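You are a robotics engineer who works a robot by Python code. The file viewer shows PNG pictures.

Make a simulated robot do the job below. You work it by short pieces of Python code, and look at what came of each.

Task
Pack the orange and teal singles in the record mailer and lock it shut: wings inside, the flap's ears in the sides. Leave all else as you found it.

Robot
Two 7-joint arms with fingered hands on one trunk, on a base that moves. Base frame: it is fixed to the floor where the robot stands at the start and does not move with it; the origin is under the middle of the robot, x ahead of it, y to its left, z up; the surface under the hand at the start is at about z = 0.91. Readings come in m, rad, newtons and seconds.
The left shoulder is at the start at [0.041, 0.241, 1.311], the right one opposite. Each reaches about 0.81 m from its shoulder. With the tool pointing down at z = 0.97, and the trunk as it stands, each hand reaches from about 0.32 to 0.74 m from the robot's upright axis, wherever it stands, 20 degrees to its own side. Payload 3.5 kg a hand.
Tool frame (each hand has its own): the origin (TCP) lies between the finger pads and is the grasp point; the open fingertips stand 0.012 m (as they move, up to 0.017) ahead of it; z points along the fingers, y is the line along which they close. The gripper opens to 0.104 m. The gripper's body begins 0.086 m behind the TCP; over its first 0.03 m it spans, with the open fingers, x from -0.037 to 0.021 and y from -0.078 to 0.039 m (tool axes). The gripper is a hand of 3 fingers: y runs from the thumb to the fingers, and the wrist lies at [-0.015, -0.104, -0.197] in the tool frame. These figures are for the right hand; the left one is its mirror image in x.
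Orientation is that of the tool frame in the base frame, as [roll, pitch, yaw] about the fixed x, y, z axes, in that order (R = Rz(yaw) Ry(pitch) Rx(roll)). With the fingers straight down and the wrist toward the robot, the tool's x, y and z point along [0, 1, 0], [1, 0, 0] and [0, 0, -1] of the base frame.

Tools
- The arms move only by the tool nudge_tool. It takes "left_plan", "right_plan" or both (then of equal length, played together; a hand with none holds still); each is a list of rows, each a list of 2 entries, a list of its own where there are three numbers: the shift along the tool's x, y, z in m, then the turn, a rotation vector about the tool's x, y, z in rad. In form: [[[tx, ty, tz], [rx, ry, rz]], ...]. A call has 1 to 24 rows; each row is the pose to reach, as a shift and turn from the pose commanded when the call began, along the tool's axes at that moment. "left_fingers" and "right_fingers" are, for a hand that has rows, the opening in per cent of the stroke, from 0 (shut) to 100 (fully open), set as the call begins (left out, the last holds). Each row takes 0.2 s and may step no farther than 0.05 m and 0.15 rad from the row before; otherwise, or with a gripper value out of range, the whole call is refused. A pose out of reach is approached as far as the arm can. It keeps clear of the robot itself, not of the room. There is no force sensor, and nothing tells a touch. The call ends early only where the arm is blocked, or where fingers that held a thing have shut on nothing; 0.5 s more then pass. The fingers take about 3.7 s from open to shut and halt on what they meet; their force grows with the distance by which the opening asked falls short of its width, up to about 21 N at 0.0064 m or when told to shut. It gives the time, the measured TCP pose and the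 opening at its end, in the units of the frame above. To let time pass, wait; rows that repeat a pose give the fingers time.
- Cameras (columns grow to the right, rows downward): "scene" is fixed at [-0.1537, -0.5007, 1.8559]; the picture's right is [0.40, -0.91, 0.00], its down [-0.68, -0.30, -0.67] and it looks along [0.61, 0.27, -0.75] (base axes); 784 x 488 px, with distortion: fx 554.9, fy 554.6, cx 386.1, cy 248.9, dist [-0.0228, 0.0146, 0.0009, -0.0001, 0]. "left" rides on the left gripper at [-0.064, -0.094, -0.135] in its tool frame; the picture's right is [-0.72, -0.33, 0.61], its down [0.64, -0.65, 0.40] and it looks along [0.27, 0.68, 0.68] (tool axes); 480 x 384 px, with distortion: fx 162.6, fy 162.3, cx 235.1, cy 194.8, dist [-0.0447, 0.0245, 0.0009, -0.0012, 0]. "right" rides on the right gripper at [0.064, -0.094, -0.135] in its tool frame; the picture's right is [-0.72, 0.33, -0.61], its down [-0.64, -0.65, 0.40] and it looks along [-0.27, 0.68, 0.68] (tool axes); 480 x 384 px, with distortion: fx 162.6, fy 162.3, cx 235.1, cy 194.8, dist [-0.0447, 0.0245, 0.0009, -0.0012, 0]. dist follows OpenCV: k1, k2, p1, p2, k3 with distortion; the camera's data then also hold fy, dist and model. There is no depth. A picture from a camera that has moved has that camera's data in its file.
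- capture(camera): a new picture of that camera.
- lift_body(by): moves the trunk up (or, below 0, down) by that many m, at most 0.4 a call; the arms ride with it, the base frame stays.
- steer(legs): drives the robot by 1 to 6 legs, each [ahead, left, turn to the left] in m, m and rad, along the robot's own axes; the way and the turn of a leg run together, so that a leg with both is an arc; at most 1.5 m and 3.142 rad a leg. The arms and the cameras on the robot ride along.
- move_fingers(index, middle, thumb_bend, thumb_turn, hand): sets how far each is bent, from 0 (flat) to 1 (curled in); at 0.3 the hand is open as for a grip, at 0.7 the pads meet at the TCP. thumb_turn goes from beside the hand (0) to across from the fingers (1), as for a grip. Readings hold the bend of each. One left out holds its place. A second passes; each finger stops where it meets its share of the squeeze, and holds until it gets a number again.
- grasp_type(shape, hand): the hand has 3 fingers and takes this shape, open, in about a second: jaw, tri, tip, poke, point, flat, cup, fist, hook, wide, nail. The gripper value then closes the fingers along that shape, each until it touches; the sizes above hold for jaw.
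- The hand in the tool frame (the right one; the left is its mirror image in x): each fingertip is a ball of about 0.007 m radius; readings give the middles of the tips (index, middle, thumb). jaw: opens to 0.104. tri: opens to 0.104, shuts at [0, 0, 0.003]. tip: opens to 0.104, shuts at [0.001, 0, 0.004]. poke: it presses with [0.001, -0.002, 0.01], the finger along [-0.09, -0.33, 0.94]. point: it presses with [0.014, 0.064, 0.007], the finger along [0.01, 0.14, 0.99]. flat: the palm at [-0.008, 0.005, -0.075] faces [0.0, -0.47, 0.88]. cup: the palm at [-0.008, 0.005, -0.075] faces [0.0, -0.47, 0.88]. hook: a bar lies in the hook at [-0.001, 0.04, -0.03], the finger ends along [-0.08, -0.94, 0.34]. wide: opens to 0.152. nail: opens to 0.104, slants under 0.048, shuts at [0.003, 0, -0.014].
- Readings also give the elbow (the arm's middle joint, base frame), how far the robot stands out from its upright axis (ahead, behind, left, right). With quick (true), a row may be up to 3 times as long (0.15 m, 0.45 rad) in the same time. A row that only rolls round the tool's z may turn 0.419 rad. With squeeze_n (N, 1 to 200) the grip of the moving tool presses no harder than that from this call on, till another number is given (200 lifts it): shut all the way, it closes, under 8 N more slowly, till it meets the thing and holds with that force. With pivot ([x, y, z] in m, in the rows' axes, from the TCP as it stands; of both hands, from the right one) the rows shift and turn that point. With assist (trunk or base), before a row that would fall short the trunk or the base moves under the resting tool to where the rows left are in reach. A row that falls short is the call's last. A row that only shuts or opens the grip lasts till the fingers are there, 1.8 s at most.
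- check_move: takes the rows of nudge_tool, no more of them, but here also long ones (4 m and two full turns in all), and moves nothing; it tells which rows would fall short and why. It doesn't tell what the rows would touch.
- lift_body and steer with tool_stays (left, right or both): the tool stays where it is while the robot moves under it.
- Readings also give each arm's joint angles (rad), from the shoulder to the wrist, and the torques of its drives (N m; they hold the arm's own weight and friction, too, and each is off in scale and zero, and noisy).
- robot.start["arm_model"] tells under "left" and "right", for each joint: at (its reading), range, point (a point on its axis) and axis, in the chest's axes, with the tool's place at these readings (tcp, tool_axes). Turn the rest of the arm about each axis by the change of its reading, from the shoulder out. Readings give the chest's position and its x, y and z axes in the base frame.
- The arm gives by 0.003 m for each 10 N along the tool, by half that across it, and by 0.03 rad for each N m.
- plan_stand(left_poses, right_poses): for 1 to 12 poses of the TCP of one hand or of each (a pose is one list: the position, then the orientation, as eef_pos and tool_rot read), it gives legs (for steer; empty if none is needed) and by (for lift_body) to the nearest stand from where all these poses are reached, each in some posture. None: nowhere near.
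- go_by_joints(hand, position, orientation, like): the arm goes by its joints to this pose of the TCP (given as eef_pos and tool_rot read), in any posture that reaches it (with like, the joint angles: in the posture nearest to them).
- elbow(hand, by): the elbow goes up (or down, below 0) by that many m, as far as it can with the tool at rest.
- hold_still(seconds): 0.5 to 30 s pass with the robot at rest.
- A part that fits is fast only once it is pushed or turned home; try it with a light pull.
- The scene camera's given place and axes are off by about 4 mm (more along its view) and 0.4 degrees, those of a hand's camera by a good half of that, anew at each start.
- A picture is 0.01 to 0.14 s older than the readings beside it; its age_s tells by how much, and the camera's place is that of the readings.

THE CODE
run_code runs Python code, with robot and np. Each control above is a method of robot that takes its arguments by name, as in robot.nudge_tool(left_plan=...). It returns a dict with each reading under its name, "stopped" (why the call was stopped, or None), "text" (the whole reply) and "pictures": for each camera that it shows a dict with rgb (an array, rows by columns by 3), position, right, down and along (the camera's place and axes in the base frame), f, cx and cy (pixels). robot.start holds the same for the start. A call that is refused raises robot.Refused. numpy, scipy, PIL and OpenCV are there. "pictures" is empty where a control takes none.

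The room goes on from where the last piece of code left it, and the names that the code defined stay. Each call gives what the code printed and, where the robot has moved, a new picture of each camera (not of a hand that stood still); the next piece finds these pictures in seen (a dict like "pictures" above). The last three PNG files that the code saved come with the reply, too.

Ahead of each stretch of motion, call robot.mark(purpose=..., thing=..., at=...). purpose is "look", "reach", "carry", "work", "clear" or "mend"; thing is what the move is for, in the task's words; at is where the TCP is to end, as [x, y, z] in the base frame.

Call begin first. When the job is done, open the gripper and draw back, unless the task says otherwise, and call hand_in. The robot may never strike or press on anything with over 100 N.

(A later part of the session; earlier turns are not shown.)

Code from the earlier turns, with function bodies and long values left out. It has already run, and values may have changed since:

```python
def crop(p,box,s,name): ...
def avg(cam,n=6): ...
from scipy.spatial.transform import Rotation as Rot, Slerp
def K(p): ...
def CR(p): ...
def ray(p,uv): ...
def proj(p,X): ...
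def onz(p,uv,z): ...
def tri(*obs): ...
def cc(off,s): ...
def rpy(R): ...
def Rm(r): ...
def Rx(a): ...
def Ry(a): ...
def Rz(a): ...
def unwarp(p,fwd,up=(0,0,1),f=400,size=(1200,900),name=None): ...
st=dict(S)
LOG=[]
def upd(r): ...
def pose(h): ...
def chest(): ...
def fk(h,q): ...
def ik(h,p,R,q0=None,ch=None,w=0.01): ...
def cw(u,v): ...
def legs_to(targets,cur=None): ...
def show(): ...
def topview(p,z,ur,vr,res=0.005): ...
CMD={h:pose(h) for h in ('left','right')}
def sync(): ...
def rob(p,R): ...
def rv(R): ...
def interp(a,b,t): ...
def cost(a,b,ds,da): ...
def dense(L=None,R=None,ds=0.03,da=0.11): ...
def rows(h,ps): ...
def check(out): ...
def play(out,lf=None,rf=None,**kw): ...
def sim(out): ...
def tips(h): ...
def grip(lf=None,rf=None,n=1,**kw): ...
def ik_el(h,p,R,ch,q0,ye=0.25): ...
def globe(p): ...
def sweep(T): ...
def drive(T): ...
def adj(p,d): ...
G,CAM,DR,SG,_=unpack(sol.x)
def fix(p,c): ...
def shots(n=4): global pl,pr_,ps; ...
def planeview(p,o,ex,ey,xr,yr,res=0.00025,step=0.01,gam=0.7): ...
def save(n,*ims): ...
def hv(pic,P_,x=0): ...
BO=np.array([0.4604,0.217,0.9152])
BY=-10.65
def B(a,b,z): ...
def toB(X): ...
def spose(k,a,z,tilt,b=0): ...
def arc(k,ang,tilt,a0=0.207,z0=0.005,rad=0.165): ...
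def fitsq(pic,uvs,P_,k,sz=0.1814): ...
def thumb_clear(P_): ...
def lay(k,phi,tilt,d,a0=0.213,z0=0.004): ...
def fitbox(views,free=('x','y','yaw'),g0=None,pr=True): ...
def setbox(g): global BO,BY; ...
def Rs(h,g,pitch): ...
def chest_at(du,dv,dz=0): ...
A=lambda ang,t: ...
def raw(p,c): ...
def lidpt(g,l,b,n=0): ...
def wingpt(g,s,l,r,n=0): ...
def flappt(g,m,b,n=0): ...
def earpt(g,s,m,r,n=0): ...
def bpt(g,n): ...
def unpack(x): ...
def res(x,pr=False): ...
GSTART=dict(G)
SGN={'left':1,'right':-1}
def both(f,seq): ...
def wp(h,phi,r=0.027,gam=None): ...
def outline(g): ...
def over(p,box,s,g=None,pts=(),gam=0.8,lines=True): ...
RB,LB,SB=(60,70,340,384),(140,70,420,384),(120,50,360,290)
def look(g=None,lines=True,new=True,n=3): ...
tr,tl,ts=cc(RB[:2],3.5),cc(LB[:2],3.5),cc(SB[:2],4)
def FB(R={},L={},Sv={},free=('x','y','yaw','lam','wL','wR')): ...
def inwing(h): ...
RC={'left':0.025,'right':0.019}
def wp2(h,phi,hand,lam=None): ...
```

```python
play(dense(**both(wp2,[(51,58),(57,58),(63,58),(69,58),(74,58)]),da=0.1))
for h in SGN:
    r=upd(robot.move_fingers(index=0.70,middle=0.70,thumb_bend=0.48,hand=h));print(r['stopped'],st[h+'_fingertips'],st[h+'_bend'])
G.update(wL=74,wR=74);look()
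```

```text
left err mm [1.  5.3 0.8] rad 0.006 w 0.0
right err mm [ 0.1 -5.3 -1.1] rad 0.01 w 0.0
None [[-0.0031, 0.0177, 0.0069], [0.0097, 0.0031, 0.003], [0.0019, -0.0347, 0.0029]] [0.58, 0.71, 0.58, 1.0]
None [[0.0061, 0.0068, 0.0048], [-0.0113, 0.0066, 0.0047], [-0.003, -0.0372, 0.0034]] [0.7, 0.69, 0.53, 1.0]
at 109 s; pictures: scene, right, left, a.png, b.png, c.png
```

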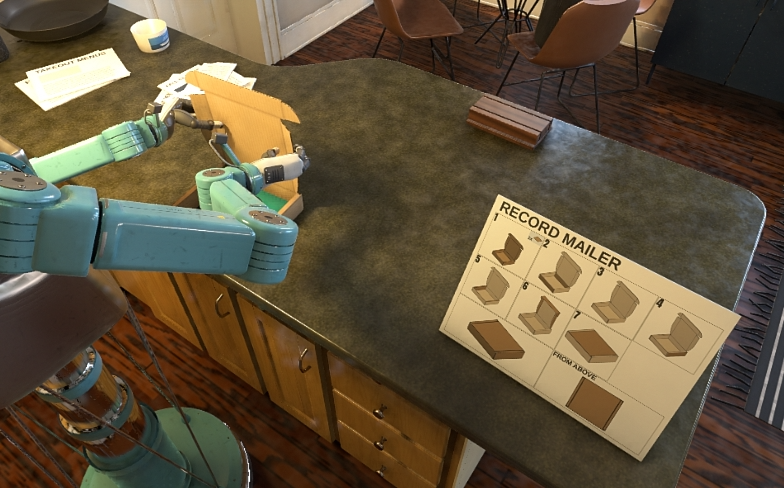

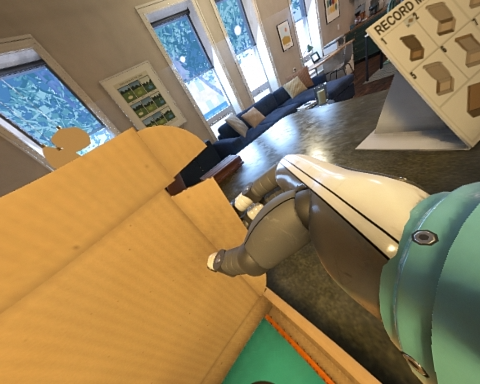

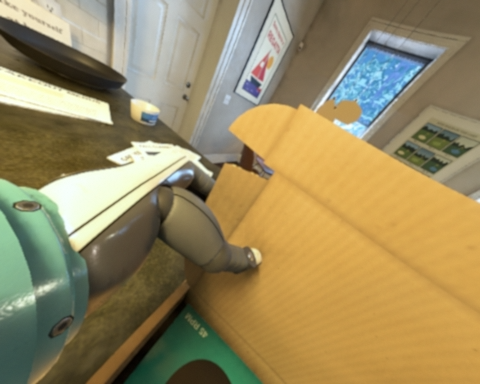

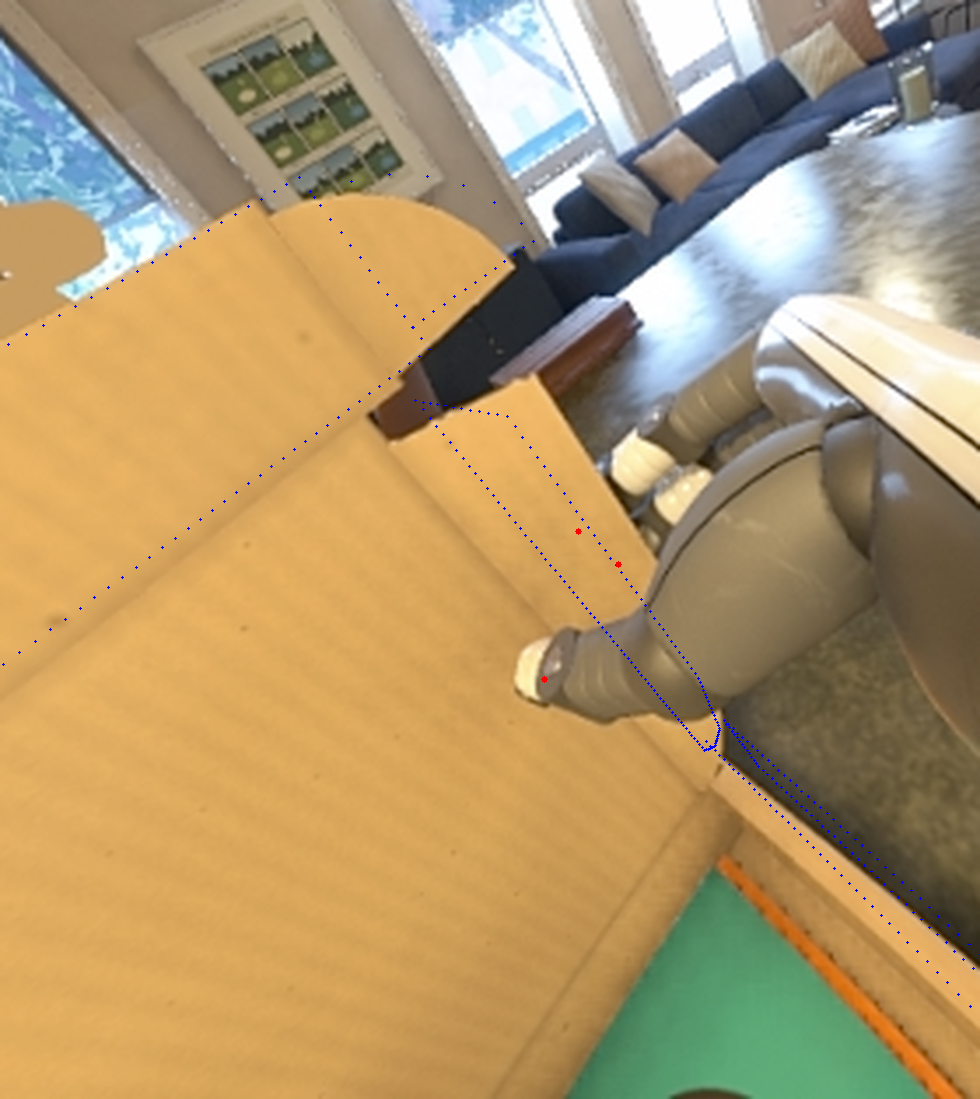

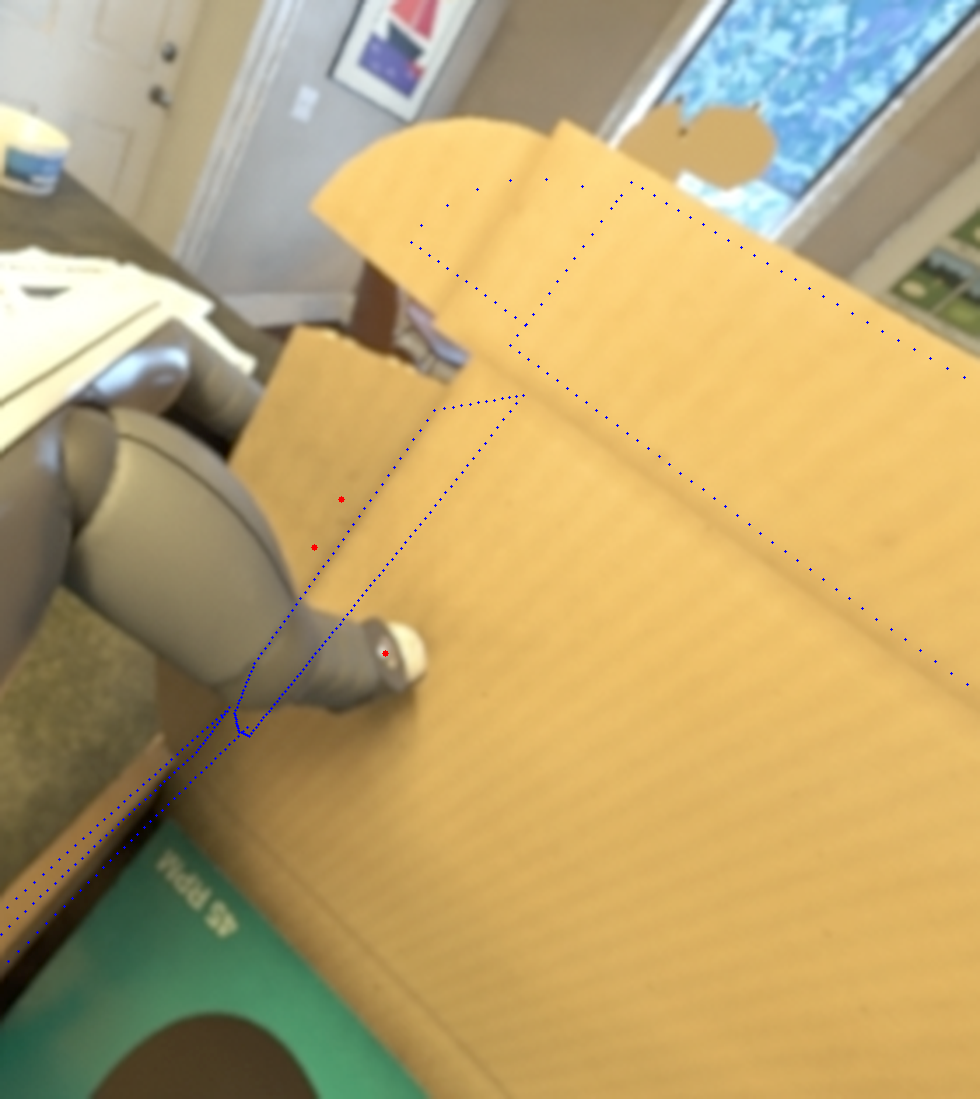

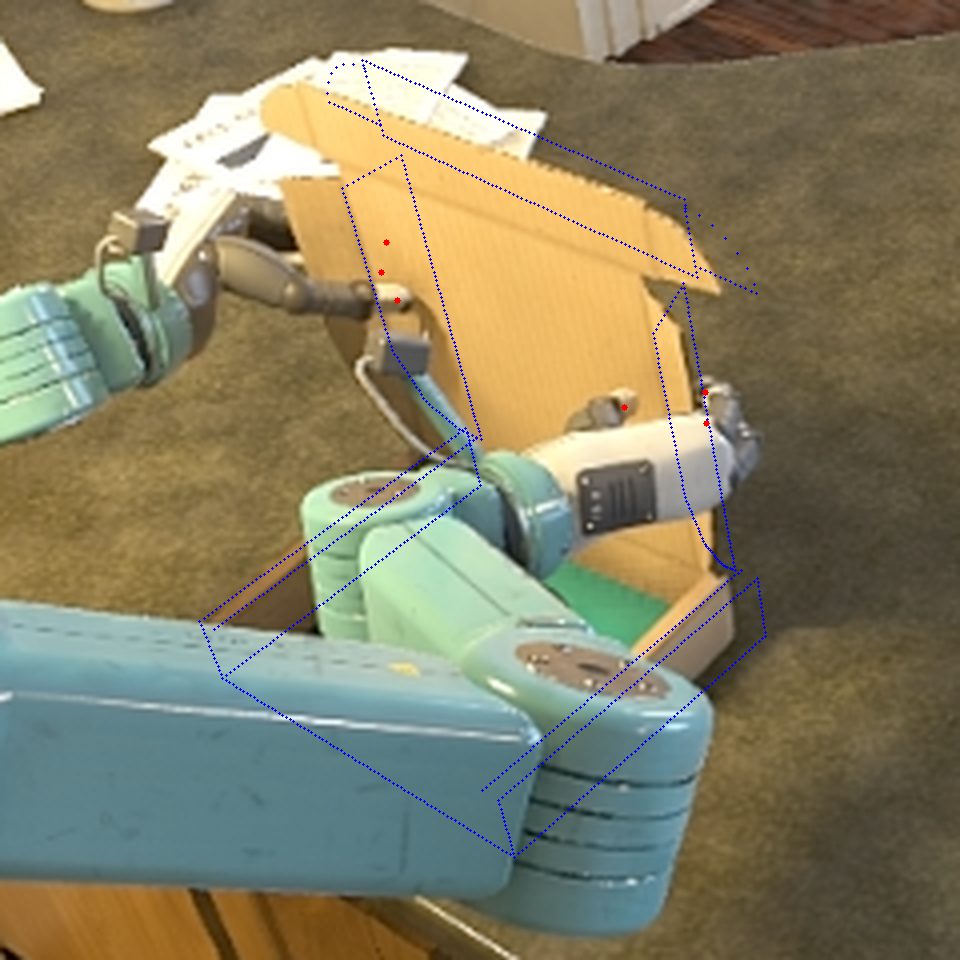

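```python
for e in LOG[-4:]:
    print(e['clock'],e['stopped'],toB(e['left_eef_pos']),toB(e['right_eef_pos']),e['left_joint torques'],e['right_joint torques'],e['left_joint angles'],e['right_joint angles'],sep='\n   ');print(e['text'][-250:])
r=robot.capture(camera='scene');print(r['text'])
FB(dict(topR=(257,198),earR=(516,266),crR=(367,415),wnR=(389,442),wingR=(531,379),BtR=(722,762)),dict(topL=(561,117),earL=(309,207),crL=(470,355),wnL=(449,384),wingL=(297,328),BtL=(160,732)),dict(earR=(721,294),wingL=(279,179),topR=(643,200),topL=(297,83),BtR=(730,582),BbR=(736,640)))
print(inwing('left'),inwing('right'));look(new=False)
```

```text
104.7
   None
   [0.1899 0.1285 0.1921]
   [ 0.1943 -0.1243  0.1913]
   [9.58, -0.96, 1.97, 3.22, -0.62, 0.28, 0.08]
   [11.19, 0.43, 4.43, 1.29, -0.55, 0.45, -0.05]
   [0.258, 0.171, -0.534, 1.67, -0.667, -0.817, 2.316]
   [1.049, 0.559, -1.717, 1.665, 2.805, 1.279, 0.089]
 (down, up): [-0.507, 0.247]
robot x, y, heading: [0.0821, 0.2914, -0.185]
stands out: [0.598, 0.24, 0.343, 0.443]
chest position: [0.0879, 0.2904, 1.4146]
chest axes: [[0.9826, -0.1847, -0.0206], [0.1848, 0.9828, -0.0001], [0.0203, -0.0037, 0.9998]]
106.3
   None
   [0.1827 0.1224 0.1917]
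   [ 0.1896 -0.1205  0.19  ]
   [10.22, -3.75, -1.56, 3.9, 0.13, 1.35, 0.03]
   [10.71, -5.27, 3.81, 4.76, -0.93, -1.5, -0.16]
   [0.269, 0.199, -0.597, 1.684, -0.693, -0.873, 2.379]
   [0.979, 0.55, -1.63, 1.67, 2.77, 1.295, 0.026]
 (down, up): [-0.507, 0.247]
robot x, y, heading: [0.0821, 0.2914, -0.185]
stands out: [0.595, 0.24, 0.352, 0.437]
chest position: [0.0879, 0.2904, 1.4142]
chest axes: [[0.9826, -0.1847, -0.0207], [0.1848, 0.9828, -0.0001], [0.0204, -0.0037, 0.9998]]
107.7
   None
   [0.1831 0.1189 0.1916]
   [ 0.1882 -0.1153  0.19  ]
   [9.77, -1.69, 0.83, 3.64, -0.29, 0.56, 0.07]
   [12.37, -1.01, 4.83, 2.14, -0.63, -0.06, -0.19]
   [0.271, 0.192, -0.6, 1.681, -0.693, -0.871, 2.377]
   [0.979, 0.545, -1.632, 1.669, 2.77, 1.286, 0.026]
 (down, up): [-0.507, 0.247]
robot x, y, heading: [0.0821, 0.2914, -0.185]
stands out: [0.599, 0.24, 0.349, 0.435]
chest position: [0.0879, 0.2904, 1.4142]
chest axes: [[0.9826, -0.1847, -0.0207], [0.1847, 0.9828, -0.0001], [0.0204, -0.0038, 0.9998]]
109.0
   None
   [0.1828 0.1183 0.1916]
   [ 0.1887 -0.1151  0.1898]
   [10.02, -0.34, 1.71, 3.24, -0.49, 0.29, 0.06]
   [11.97, -0.3, 4.71, 2.25, -0.73, 0.24, -0.14]
   [0.271, 0.192, -0.6, 1.681, -0.693, -0.871, 2.377]
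   [0.979, 0.539, -1.632, 1.665, 2.772, 1.29, 0.024]
left (down, up): [-0.507, 0.247]
robot x, y, heading: [0.0821, 0.2914, -0.185]
stands out: [0.599, 0.24, 0.349, 0.434]
chest position: [0.0879, 0.2903, 1.4142]
chest axes: [[0.9826, -0.1847, -0.0208], [0.1848, 0.9828, 0.0], [0.0204, -0.0038, 0.9998]]
taken
{'x': 0.4395, 'y': 0.2141, 'yaw': -6.1079, 'lam': 0.0393, 'wL': 23.4059, 'wR': 27.572} res [-2.2 -0.5 -0.8 -0.5 -0.9  0.2 -0.1  0.5  1.3 -0.2  0.2 -0.3  0.4  1.6  0.1 -0.  -0.3  0.7 -0.3  0.9 -0.4 -0.4  0.1 -0.2  0.7  0.3  0.1  0.2  0.8  1.4  0.5
 -0.3 -0.7 -0.3 -0.1 -0.4]
lid deg 2.2 shift [-0.0241 -0.0051  0.    ]
[[ 0.1437 -0.0004 -0.0267]
 [ 0.1323  0.0015 -0.0132]
 [ 0.1414 -0.0221  0.0226]] [[ 0.1464  0.021  -0.014 ]
 [ 0.1303  0.0262 -0.0098]
 [ 0.1393 -0.0006  0.0248]]
at 109 s; pictures: a.png, b.png, c.png
```

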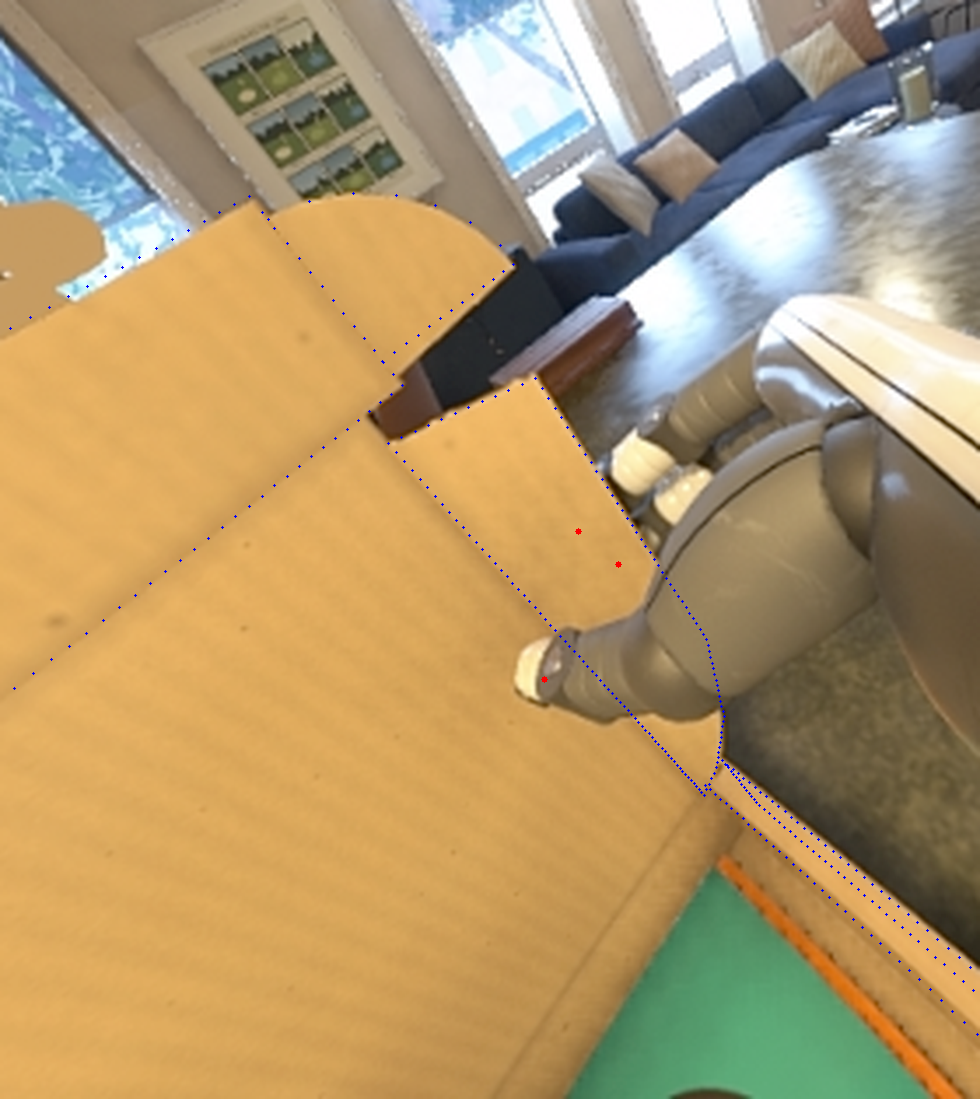

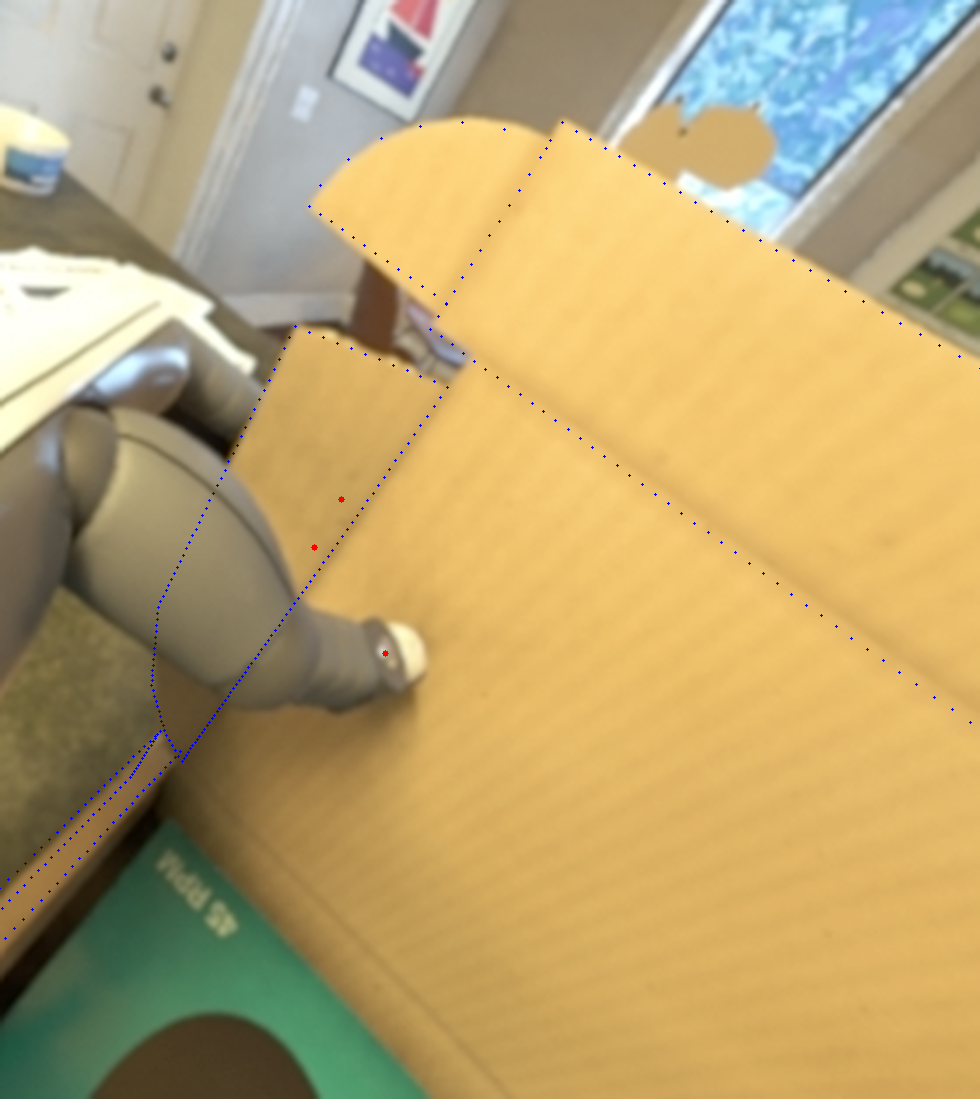

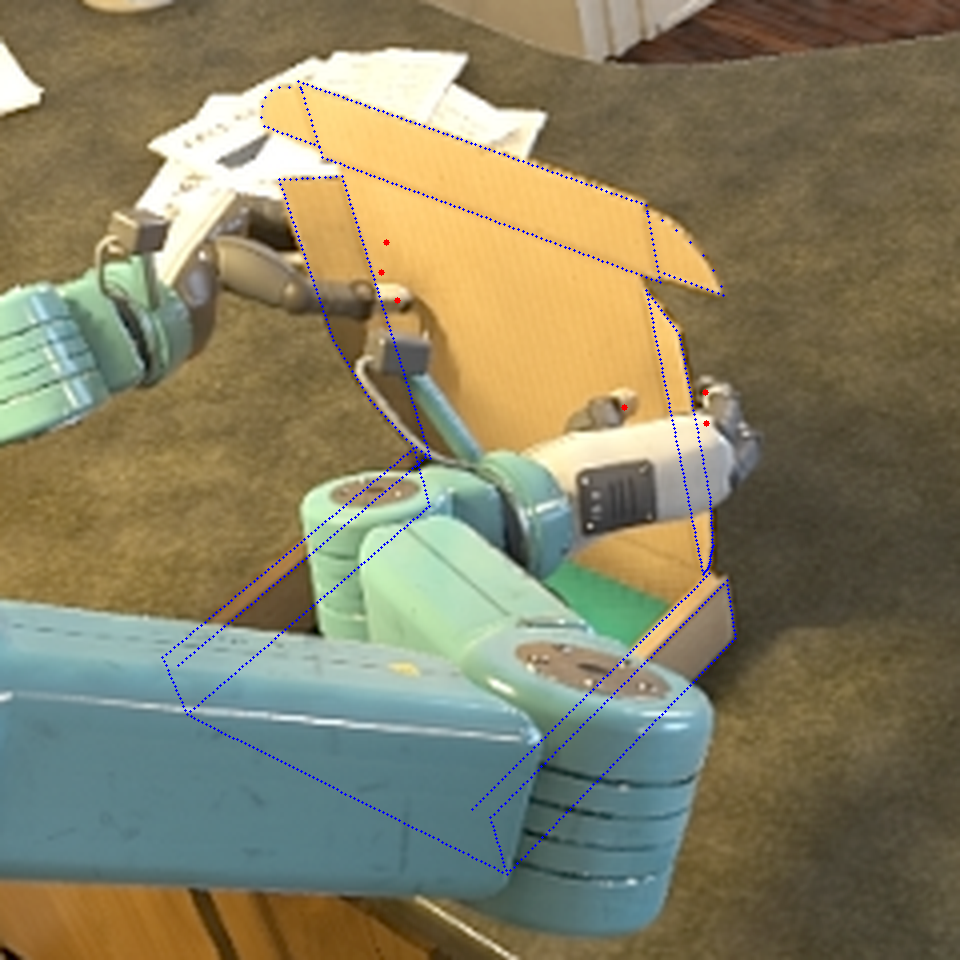

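```python
sync()
def radial(h):
    s=SGN[h];return wingpt(G,s,0,1)-wingpt(G,s,0,0)
FT={'left':np.array([0.002,0.106,-0.02]),'right':np.array([-0.002,0.106,-0.02])}
def Rf(h,beta,pitch=0):
    # flat hand: fingers along +a, turned inward by beta, pitched down about the palm's normal
    s=SGN[h];R=Rs(h,62+beta,0);nrm=np.array([0,-0.47,0.883]);return R@Rot.from_rotvec(nrm*np.radians(pitch)*(-s)).as_matrix()
for h in SGN: print(h,Rz(-BY)@Rf(h,15,10)@[0,.883,.47],Rz(-BY)@Rf(h,15,10)@[0,-.47,.883])
W={}
for k,h,dd in (('L','left',0.075),('R','right',0.055)):
    s=SGN[h];R=Rf(h,15,8);e=toB(wingpt(G,s,0.135,G['ww']))
    W[k]=[(CMD[h][0]+radial(h)*dd,CMD[h][1]),(B(e[0]-0.035,e[1]+s*0.045,e[2])-R@FT[h],R)]
    print(e,[toB(p) for p,_ in W[k]])
o=dense(**W,ds=0.016);sim(o);check(o)
```

```text
left [ 0.9514 -0.2554 -0.1737] [-0.2593 -0.9661 -0.    ]
right [ 0.9514  0.2554 -0.1737] [-0.2593  0.9661 -0.    ]
[0.192  0.1398 0.1818] [array([0.1848, 0.1747, 0.1904]), array([0.0592, 0.1411, 0.1955])]
[ 0.1895 -0.1386  0.1817] [array([ 0.1747, -0.176 ,  0.1888]), array([ 0.0568, -0.14  ,  0.1954])]
left 13 [-0.11  0.75 -0.49  1.94 -0.36  0.02  2.56] 0.0 elbow [0.184 0.715 1.182] chest-rel [ 0.021  0.435 -0.232]
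right 13 [ 0.96  1.04 -1.82  1.77  1.37  0.57  1.33] 0.0 elbow [ 0.155 -0.217  1.304] chest-rel [ 0.161 -0.486 -0.107]
14 rows; every row is in reach
left fingertips at the last pose, as now bent (base frame): [[0.532, 0.342, 1.109], [0.519, 0.344, 1.096], [0.477, 0.339, 1.11]]
right fingertips at the last pose, as now bent (base frame): [[0.489, 0.071, 1.114], [0.487, 0.072, 1.096], [0.446, 0.084, 1.111]]
at 109 s; pictures: scene
```

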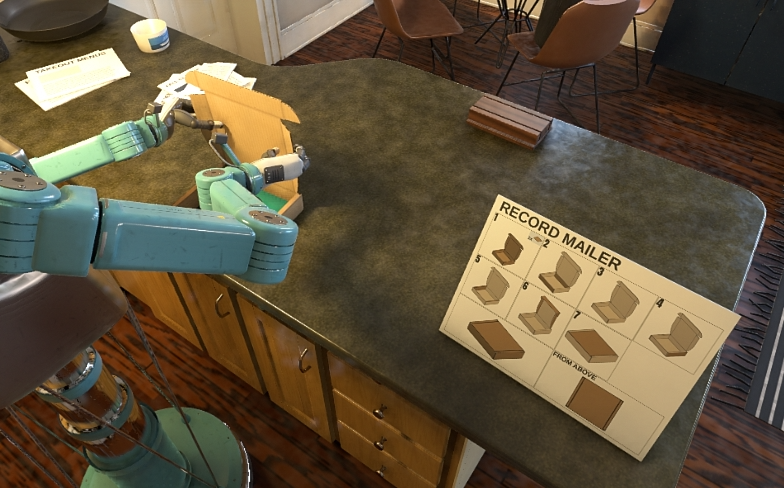

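```python
for k,h,dd in (('L','left',0.062),('R','right',0.042)): W[k][0]=(CMD[h][0]+radial(h)*dd,CMD[h][1])
o=dense(**W,ds=0.016)
robot.mark(purpose="mend",thing="mailer's wings",at=W['R'][-1][0].tolist())
play(o)
for h in SGN: r=upd(robot.grasp_type(shape='flat',hand=h));print(r['stopped'])
look();show()
```

```text
left err mm [ 0.5  0.1 -3.3] rad 0.006 w 0.0391
right err mm [-0.5 -0.8  0.2] rad 0.003 w 0.0294
None
None
clock 114.0
stopped None
robot x, y, heading [0.0821, 0.2914, -0.185]
chest position [0.0879, 0.2902, 1.4144]
stands out [0.543, 0.24, 0.51, 0.556]
left [0.5142, 0.3483, 1.1056] [-2.094, 1.434, 2.744] w 0.0959 flat [0.0, 0.0, 0.32, 0.0] 
  tips [[-0.0112, 0.0963, -0.0253], [0.0113, 0.1065, -0.02], [-0.0405, 0.0562, -0.0466]] 
  q [-0.112, 0.737, -0.483, 1.936, -0.349, 0.019, 2.536] elbow [0.1833, 0.7165, 1.1799]
right [0.4809, 0.0681, 1.1092] [-2.072, -1.429, 0.169] w 0.0959 flat [0.03, 0.02, 0.7, 0.23] 
  tips [[0.0112, 0.0923, -0.0212], [-0.011, 0.1026, -0.0161], [0.0473, 0.0529, -0.0443]] 
  q [0.878, 1.052, -1.707, 1.782, 1.321, 0.52, 1.346] elbow [0.1479, -0.2202, 1.2955]
at 114 s; pictures: scene, right, left, a.png, b.png, c.png
```

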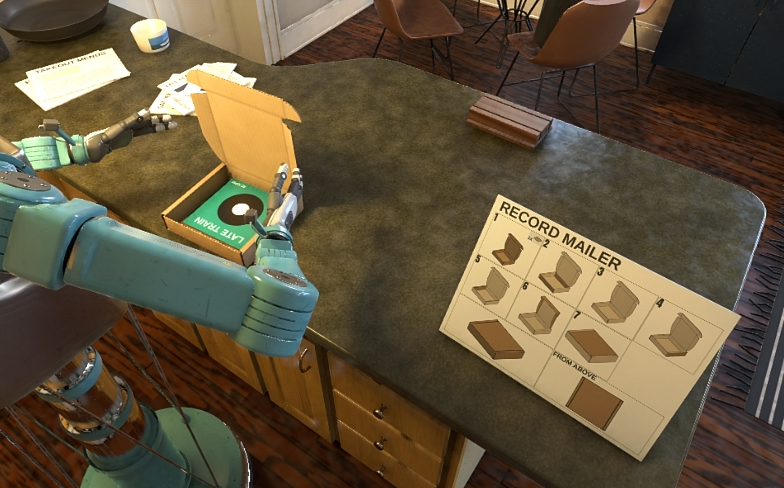

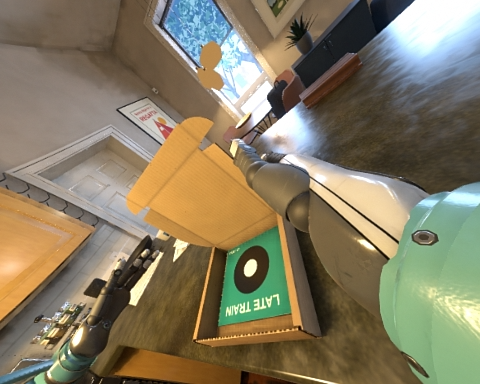

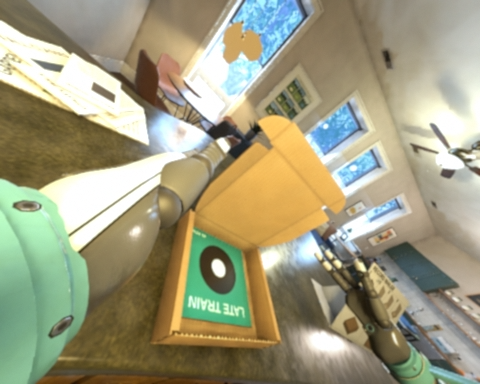

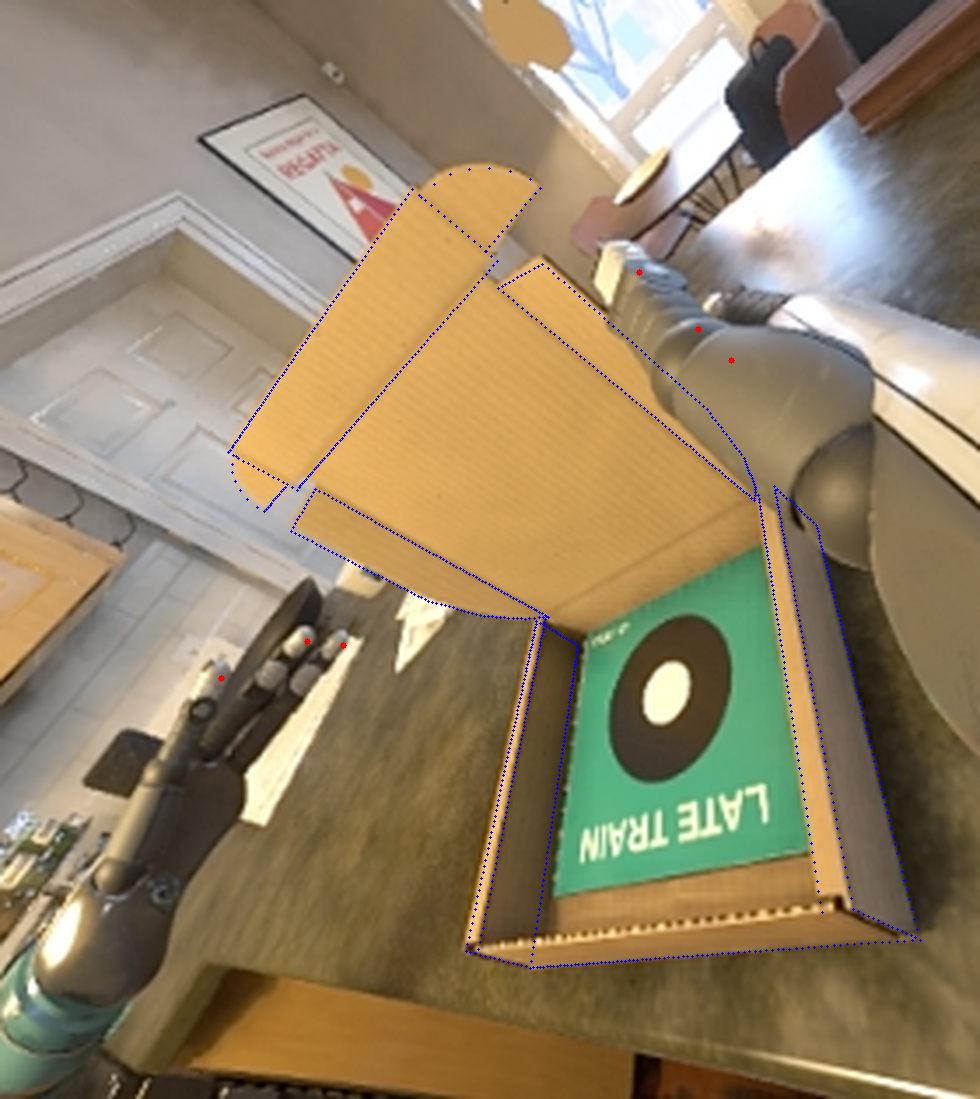

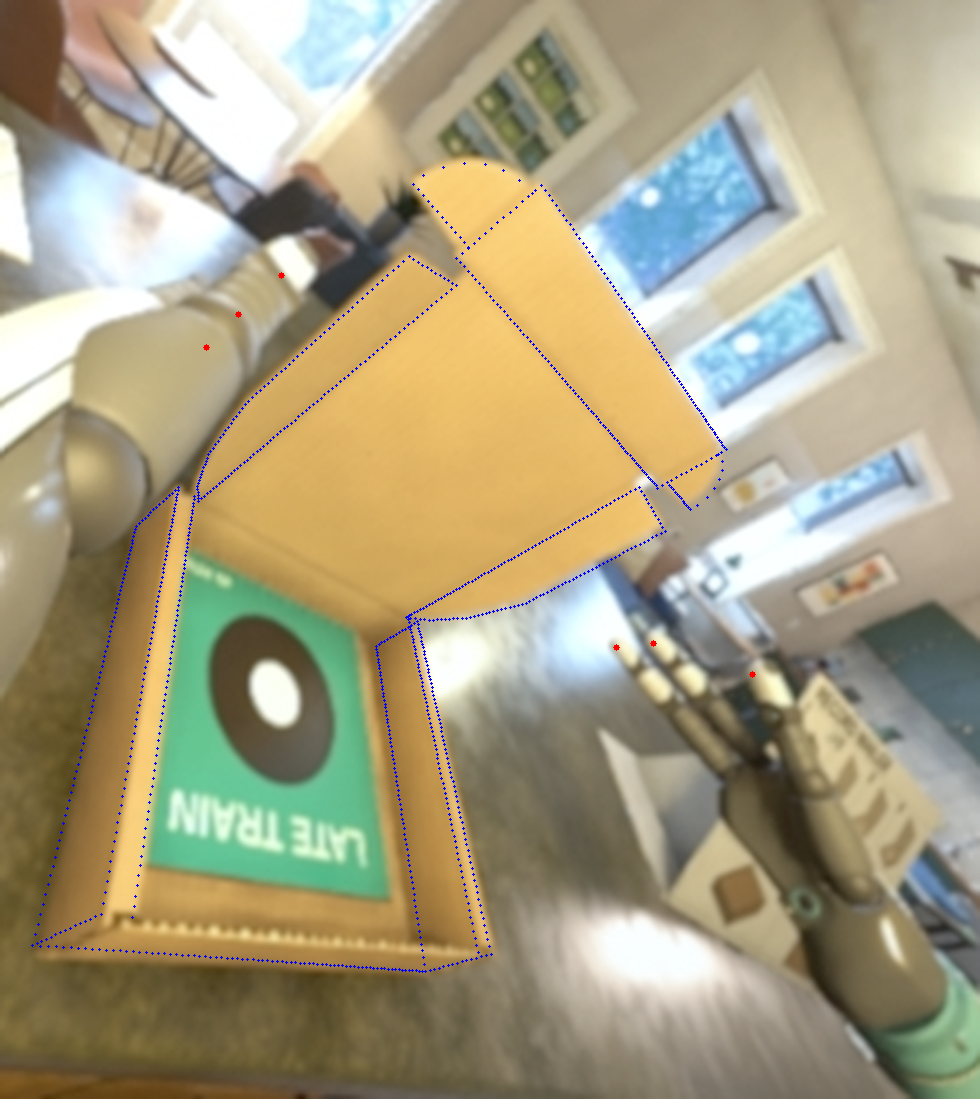

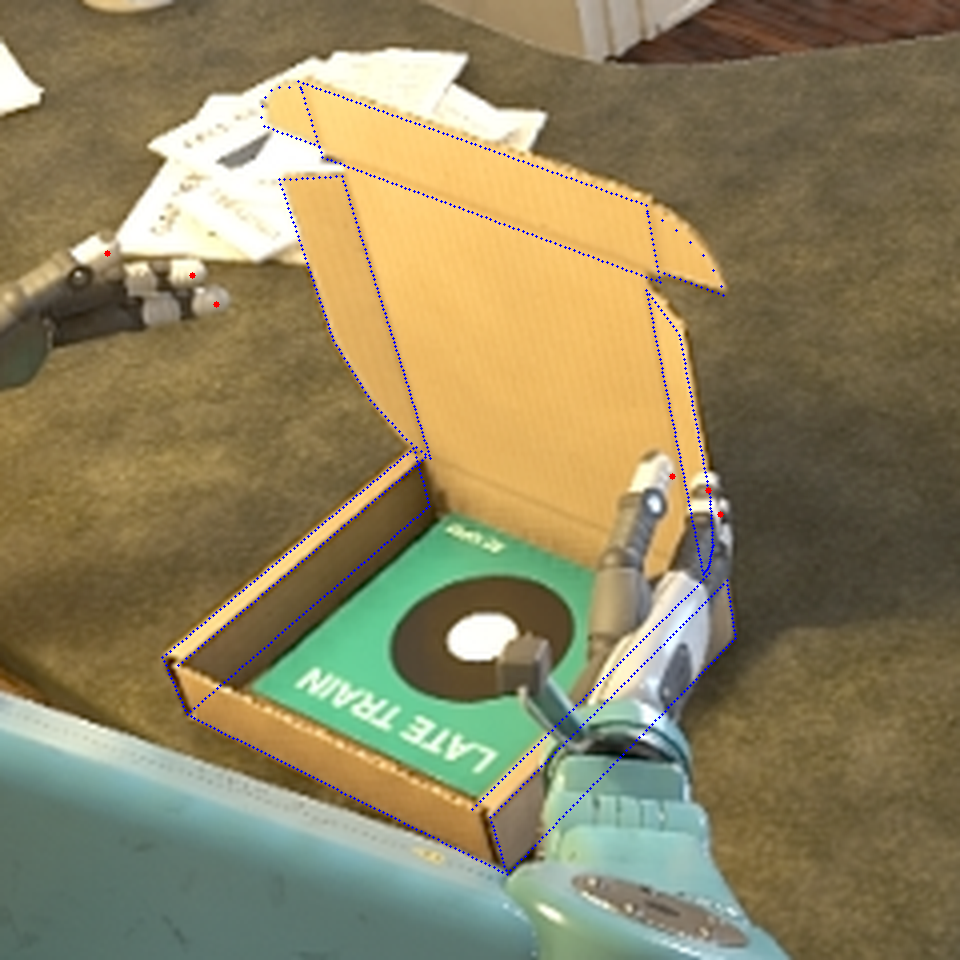

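```python
FB(dict(topR=(411,187),earR=(543,184),wingR=(543,257),FtL=(465,948),FtR=(850,903),FbR=(918,936)),dict(topL=(541,182),earL=(411,181),wingL=(406,254),wingR=(665,527),FtR=(491,955),FbL=(38,955),topR=(726,448)),dict(earR=(724,288),topL=(301,77),FtL=(163,657),FbR=(509,874)))
MT={'left':np.array([0.011,0.1063,-0.02]),'right':np.array([-0.011,0.1063,-0.02])}
RHO=0.0065;LC=0.135
def padpose(h,phi,beta=15,out=0,g=None,pitch=8,dl=0,rc=None):
    g=g or G;f,b=np.radians(phi),np.radians(beta);er=np.array([np.cos(f),np.sin(f)]);en=np.array([np.sin(f),-np.cos(f)])
    if phi+beta<=90: C=.0377*er+.002*en+RHO*np.array([np.cos(b),-np.sin(b)])-.009*np.array([np.sin(b),np.cos(b)])
    else: C=(rc or (.0287-RHO*(f+b-np.pi/2)))*er+(.002+RHO)*en
    R=Rf(h,beta,pitch);return lidpt(g,LC+dl,SGN[h]*(g['wl']+C[0]+out),C[1])-R@MT[h],R
o=dense(**both(padpose,[(26,15,0.015),(26,15,0.002)]),ds=[0.015,0.005])
o2=both(padpose,[(28,15,-0.001),(34,15,-0.001),(42,15,-.001),(50,15,-.001),(58,15,-.001),(66,15,-.001)])
if check(dense(L=o['left']+o2['L'],R=o['right']+o2['R'])):
    robot.mark(purpose="work",thing="mailer's wings",at=o2['R'][-1][0].tolist())
    play(dense(L=o['left']+o2['L'],R=o['right']+o2['R'],ds=[.02]*len(o['left'])+[.003]*6))
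    G.update(wL=67,wR=67);look();show();print(st['left_joint torques'],st['right_joint torques'])
```

```text
{'x': 0.44, 'y': 0.2137, 'yaw': -5.8604, 'lam': 0.0315, 'wL': 22.3095, 'wR': 24.4491} res [ 0.9  0.4 -0.7  0.9  0.5  0.6  0.4  0.9  0.9  0.7  0.5  0.  -0.4  0.2  0.3  0.3  0.4 -0.2 -0.7 -0.2 -0.  -1.  -1.3 -2.7 -0.8 -0.5  0.5  1.  -0.1  0.7  0.1
  0.2 -0.  -0.2]
lid deg 1.8 shift [-0.0236 -0.0053  0.    ]
13 rows; every row is in reach
left fingertips at the last pose, as now bent (base frame): [[0.628, 0.321, 1.118], [0.636, 0.318, 1.095], [0.59, 0.336, 1.154]]
right fingertips at the last pose, as now bent (base frame): [[0.6, 0.074, 1.119], [0.609, 0.074, 1.096], [0.559, 0.066, 1.161]]
left err mm [-0.2  0.7 -0.2] rad 0.013 w 0.0959
right err mm [ 1.  -1.6  0.2] rad 0.015 w 0.0959
clock 118.3
stopped None
robot x, y, heading [0.0821, 0.2914, -0.185]
chest position [0.0893, 0.2905, 1.4132]
stands out [0.571, 0.24, 0.48, 0.523]
left [0.5356, 0.2863, 1.1176] [-2.104, 1.433, 2.745] w 0.0959 flat [0.02, 0.0, 0.32, 0.0] 
  tips [[-0.0136, 0.0949, -0.0262], [0.0106, 0.1082, -0.0216], [-0.0405, 0.0562, -0.0466]] 
  q [0.091, 0.63, -0.66, 1.897, -0.325, -0.148, 2.491] elbow [0.2237, 0.6752, 1.1577]
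right [0.5202, 0.1224, 1.118] [-2.084, -1.431, 0.169] w 0.0959 flat [0.01, 0.01, 0.7, 0.0] 
  tips [[0.0114, 0.095, -0.0239], [-0.0113, 0.1049, -0.0186], [0.0419, 0.0563, -0.0475]] 
  q [0.855, 0.892, -1.6, 1.761, 1.621, 0.424, 1.037] elbow [0.1782, -0.1897, 1.2696]
[7.51, 2.31, 1.75, 3.54, -0.09, 0.87, -0.06] [10.16, 0.15, 4.33, 3.94, -0.69, 0.28, -0.3]
at 118 s; pictures: scene, right, left, a.png, b.png, c.png
```

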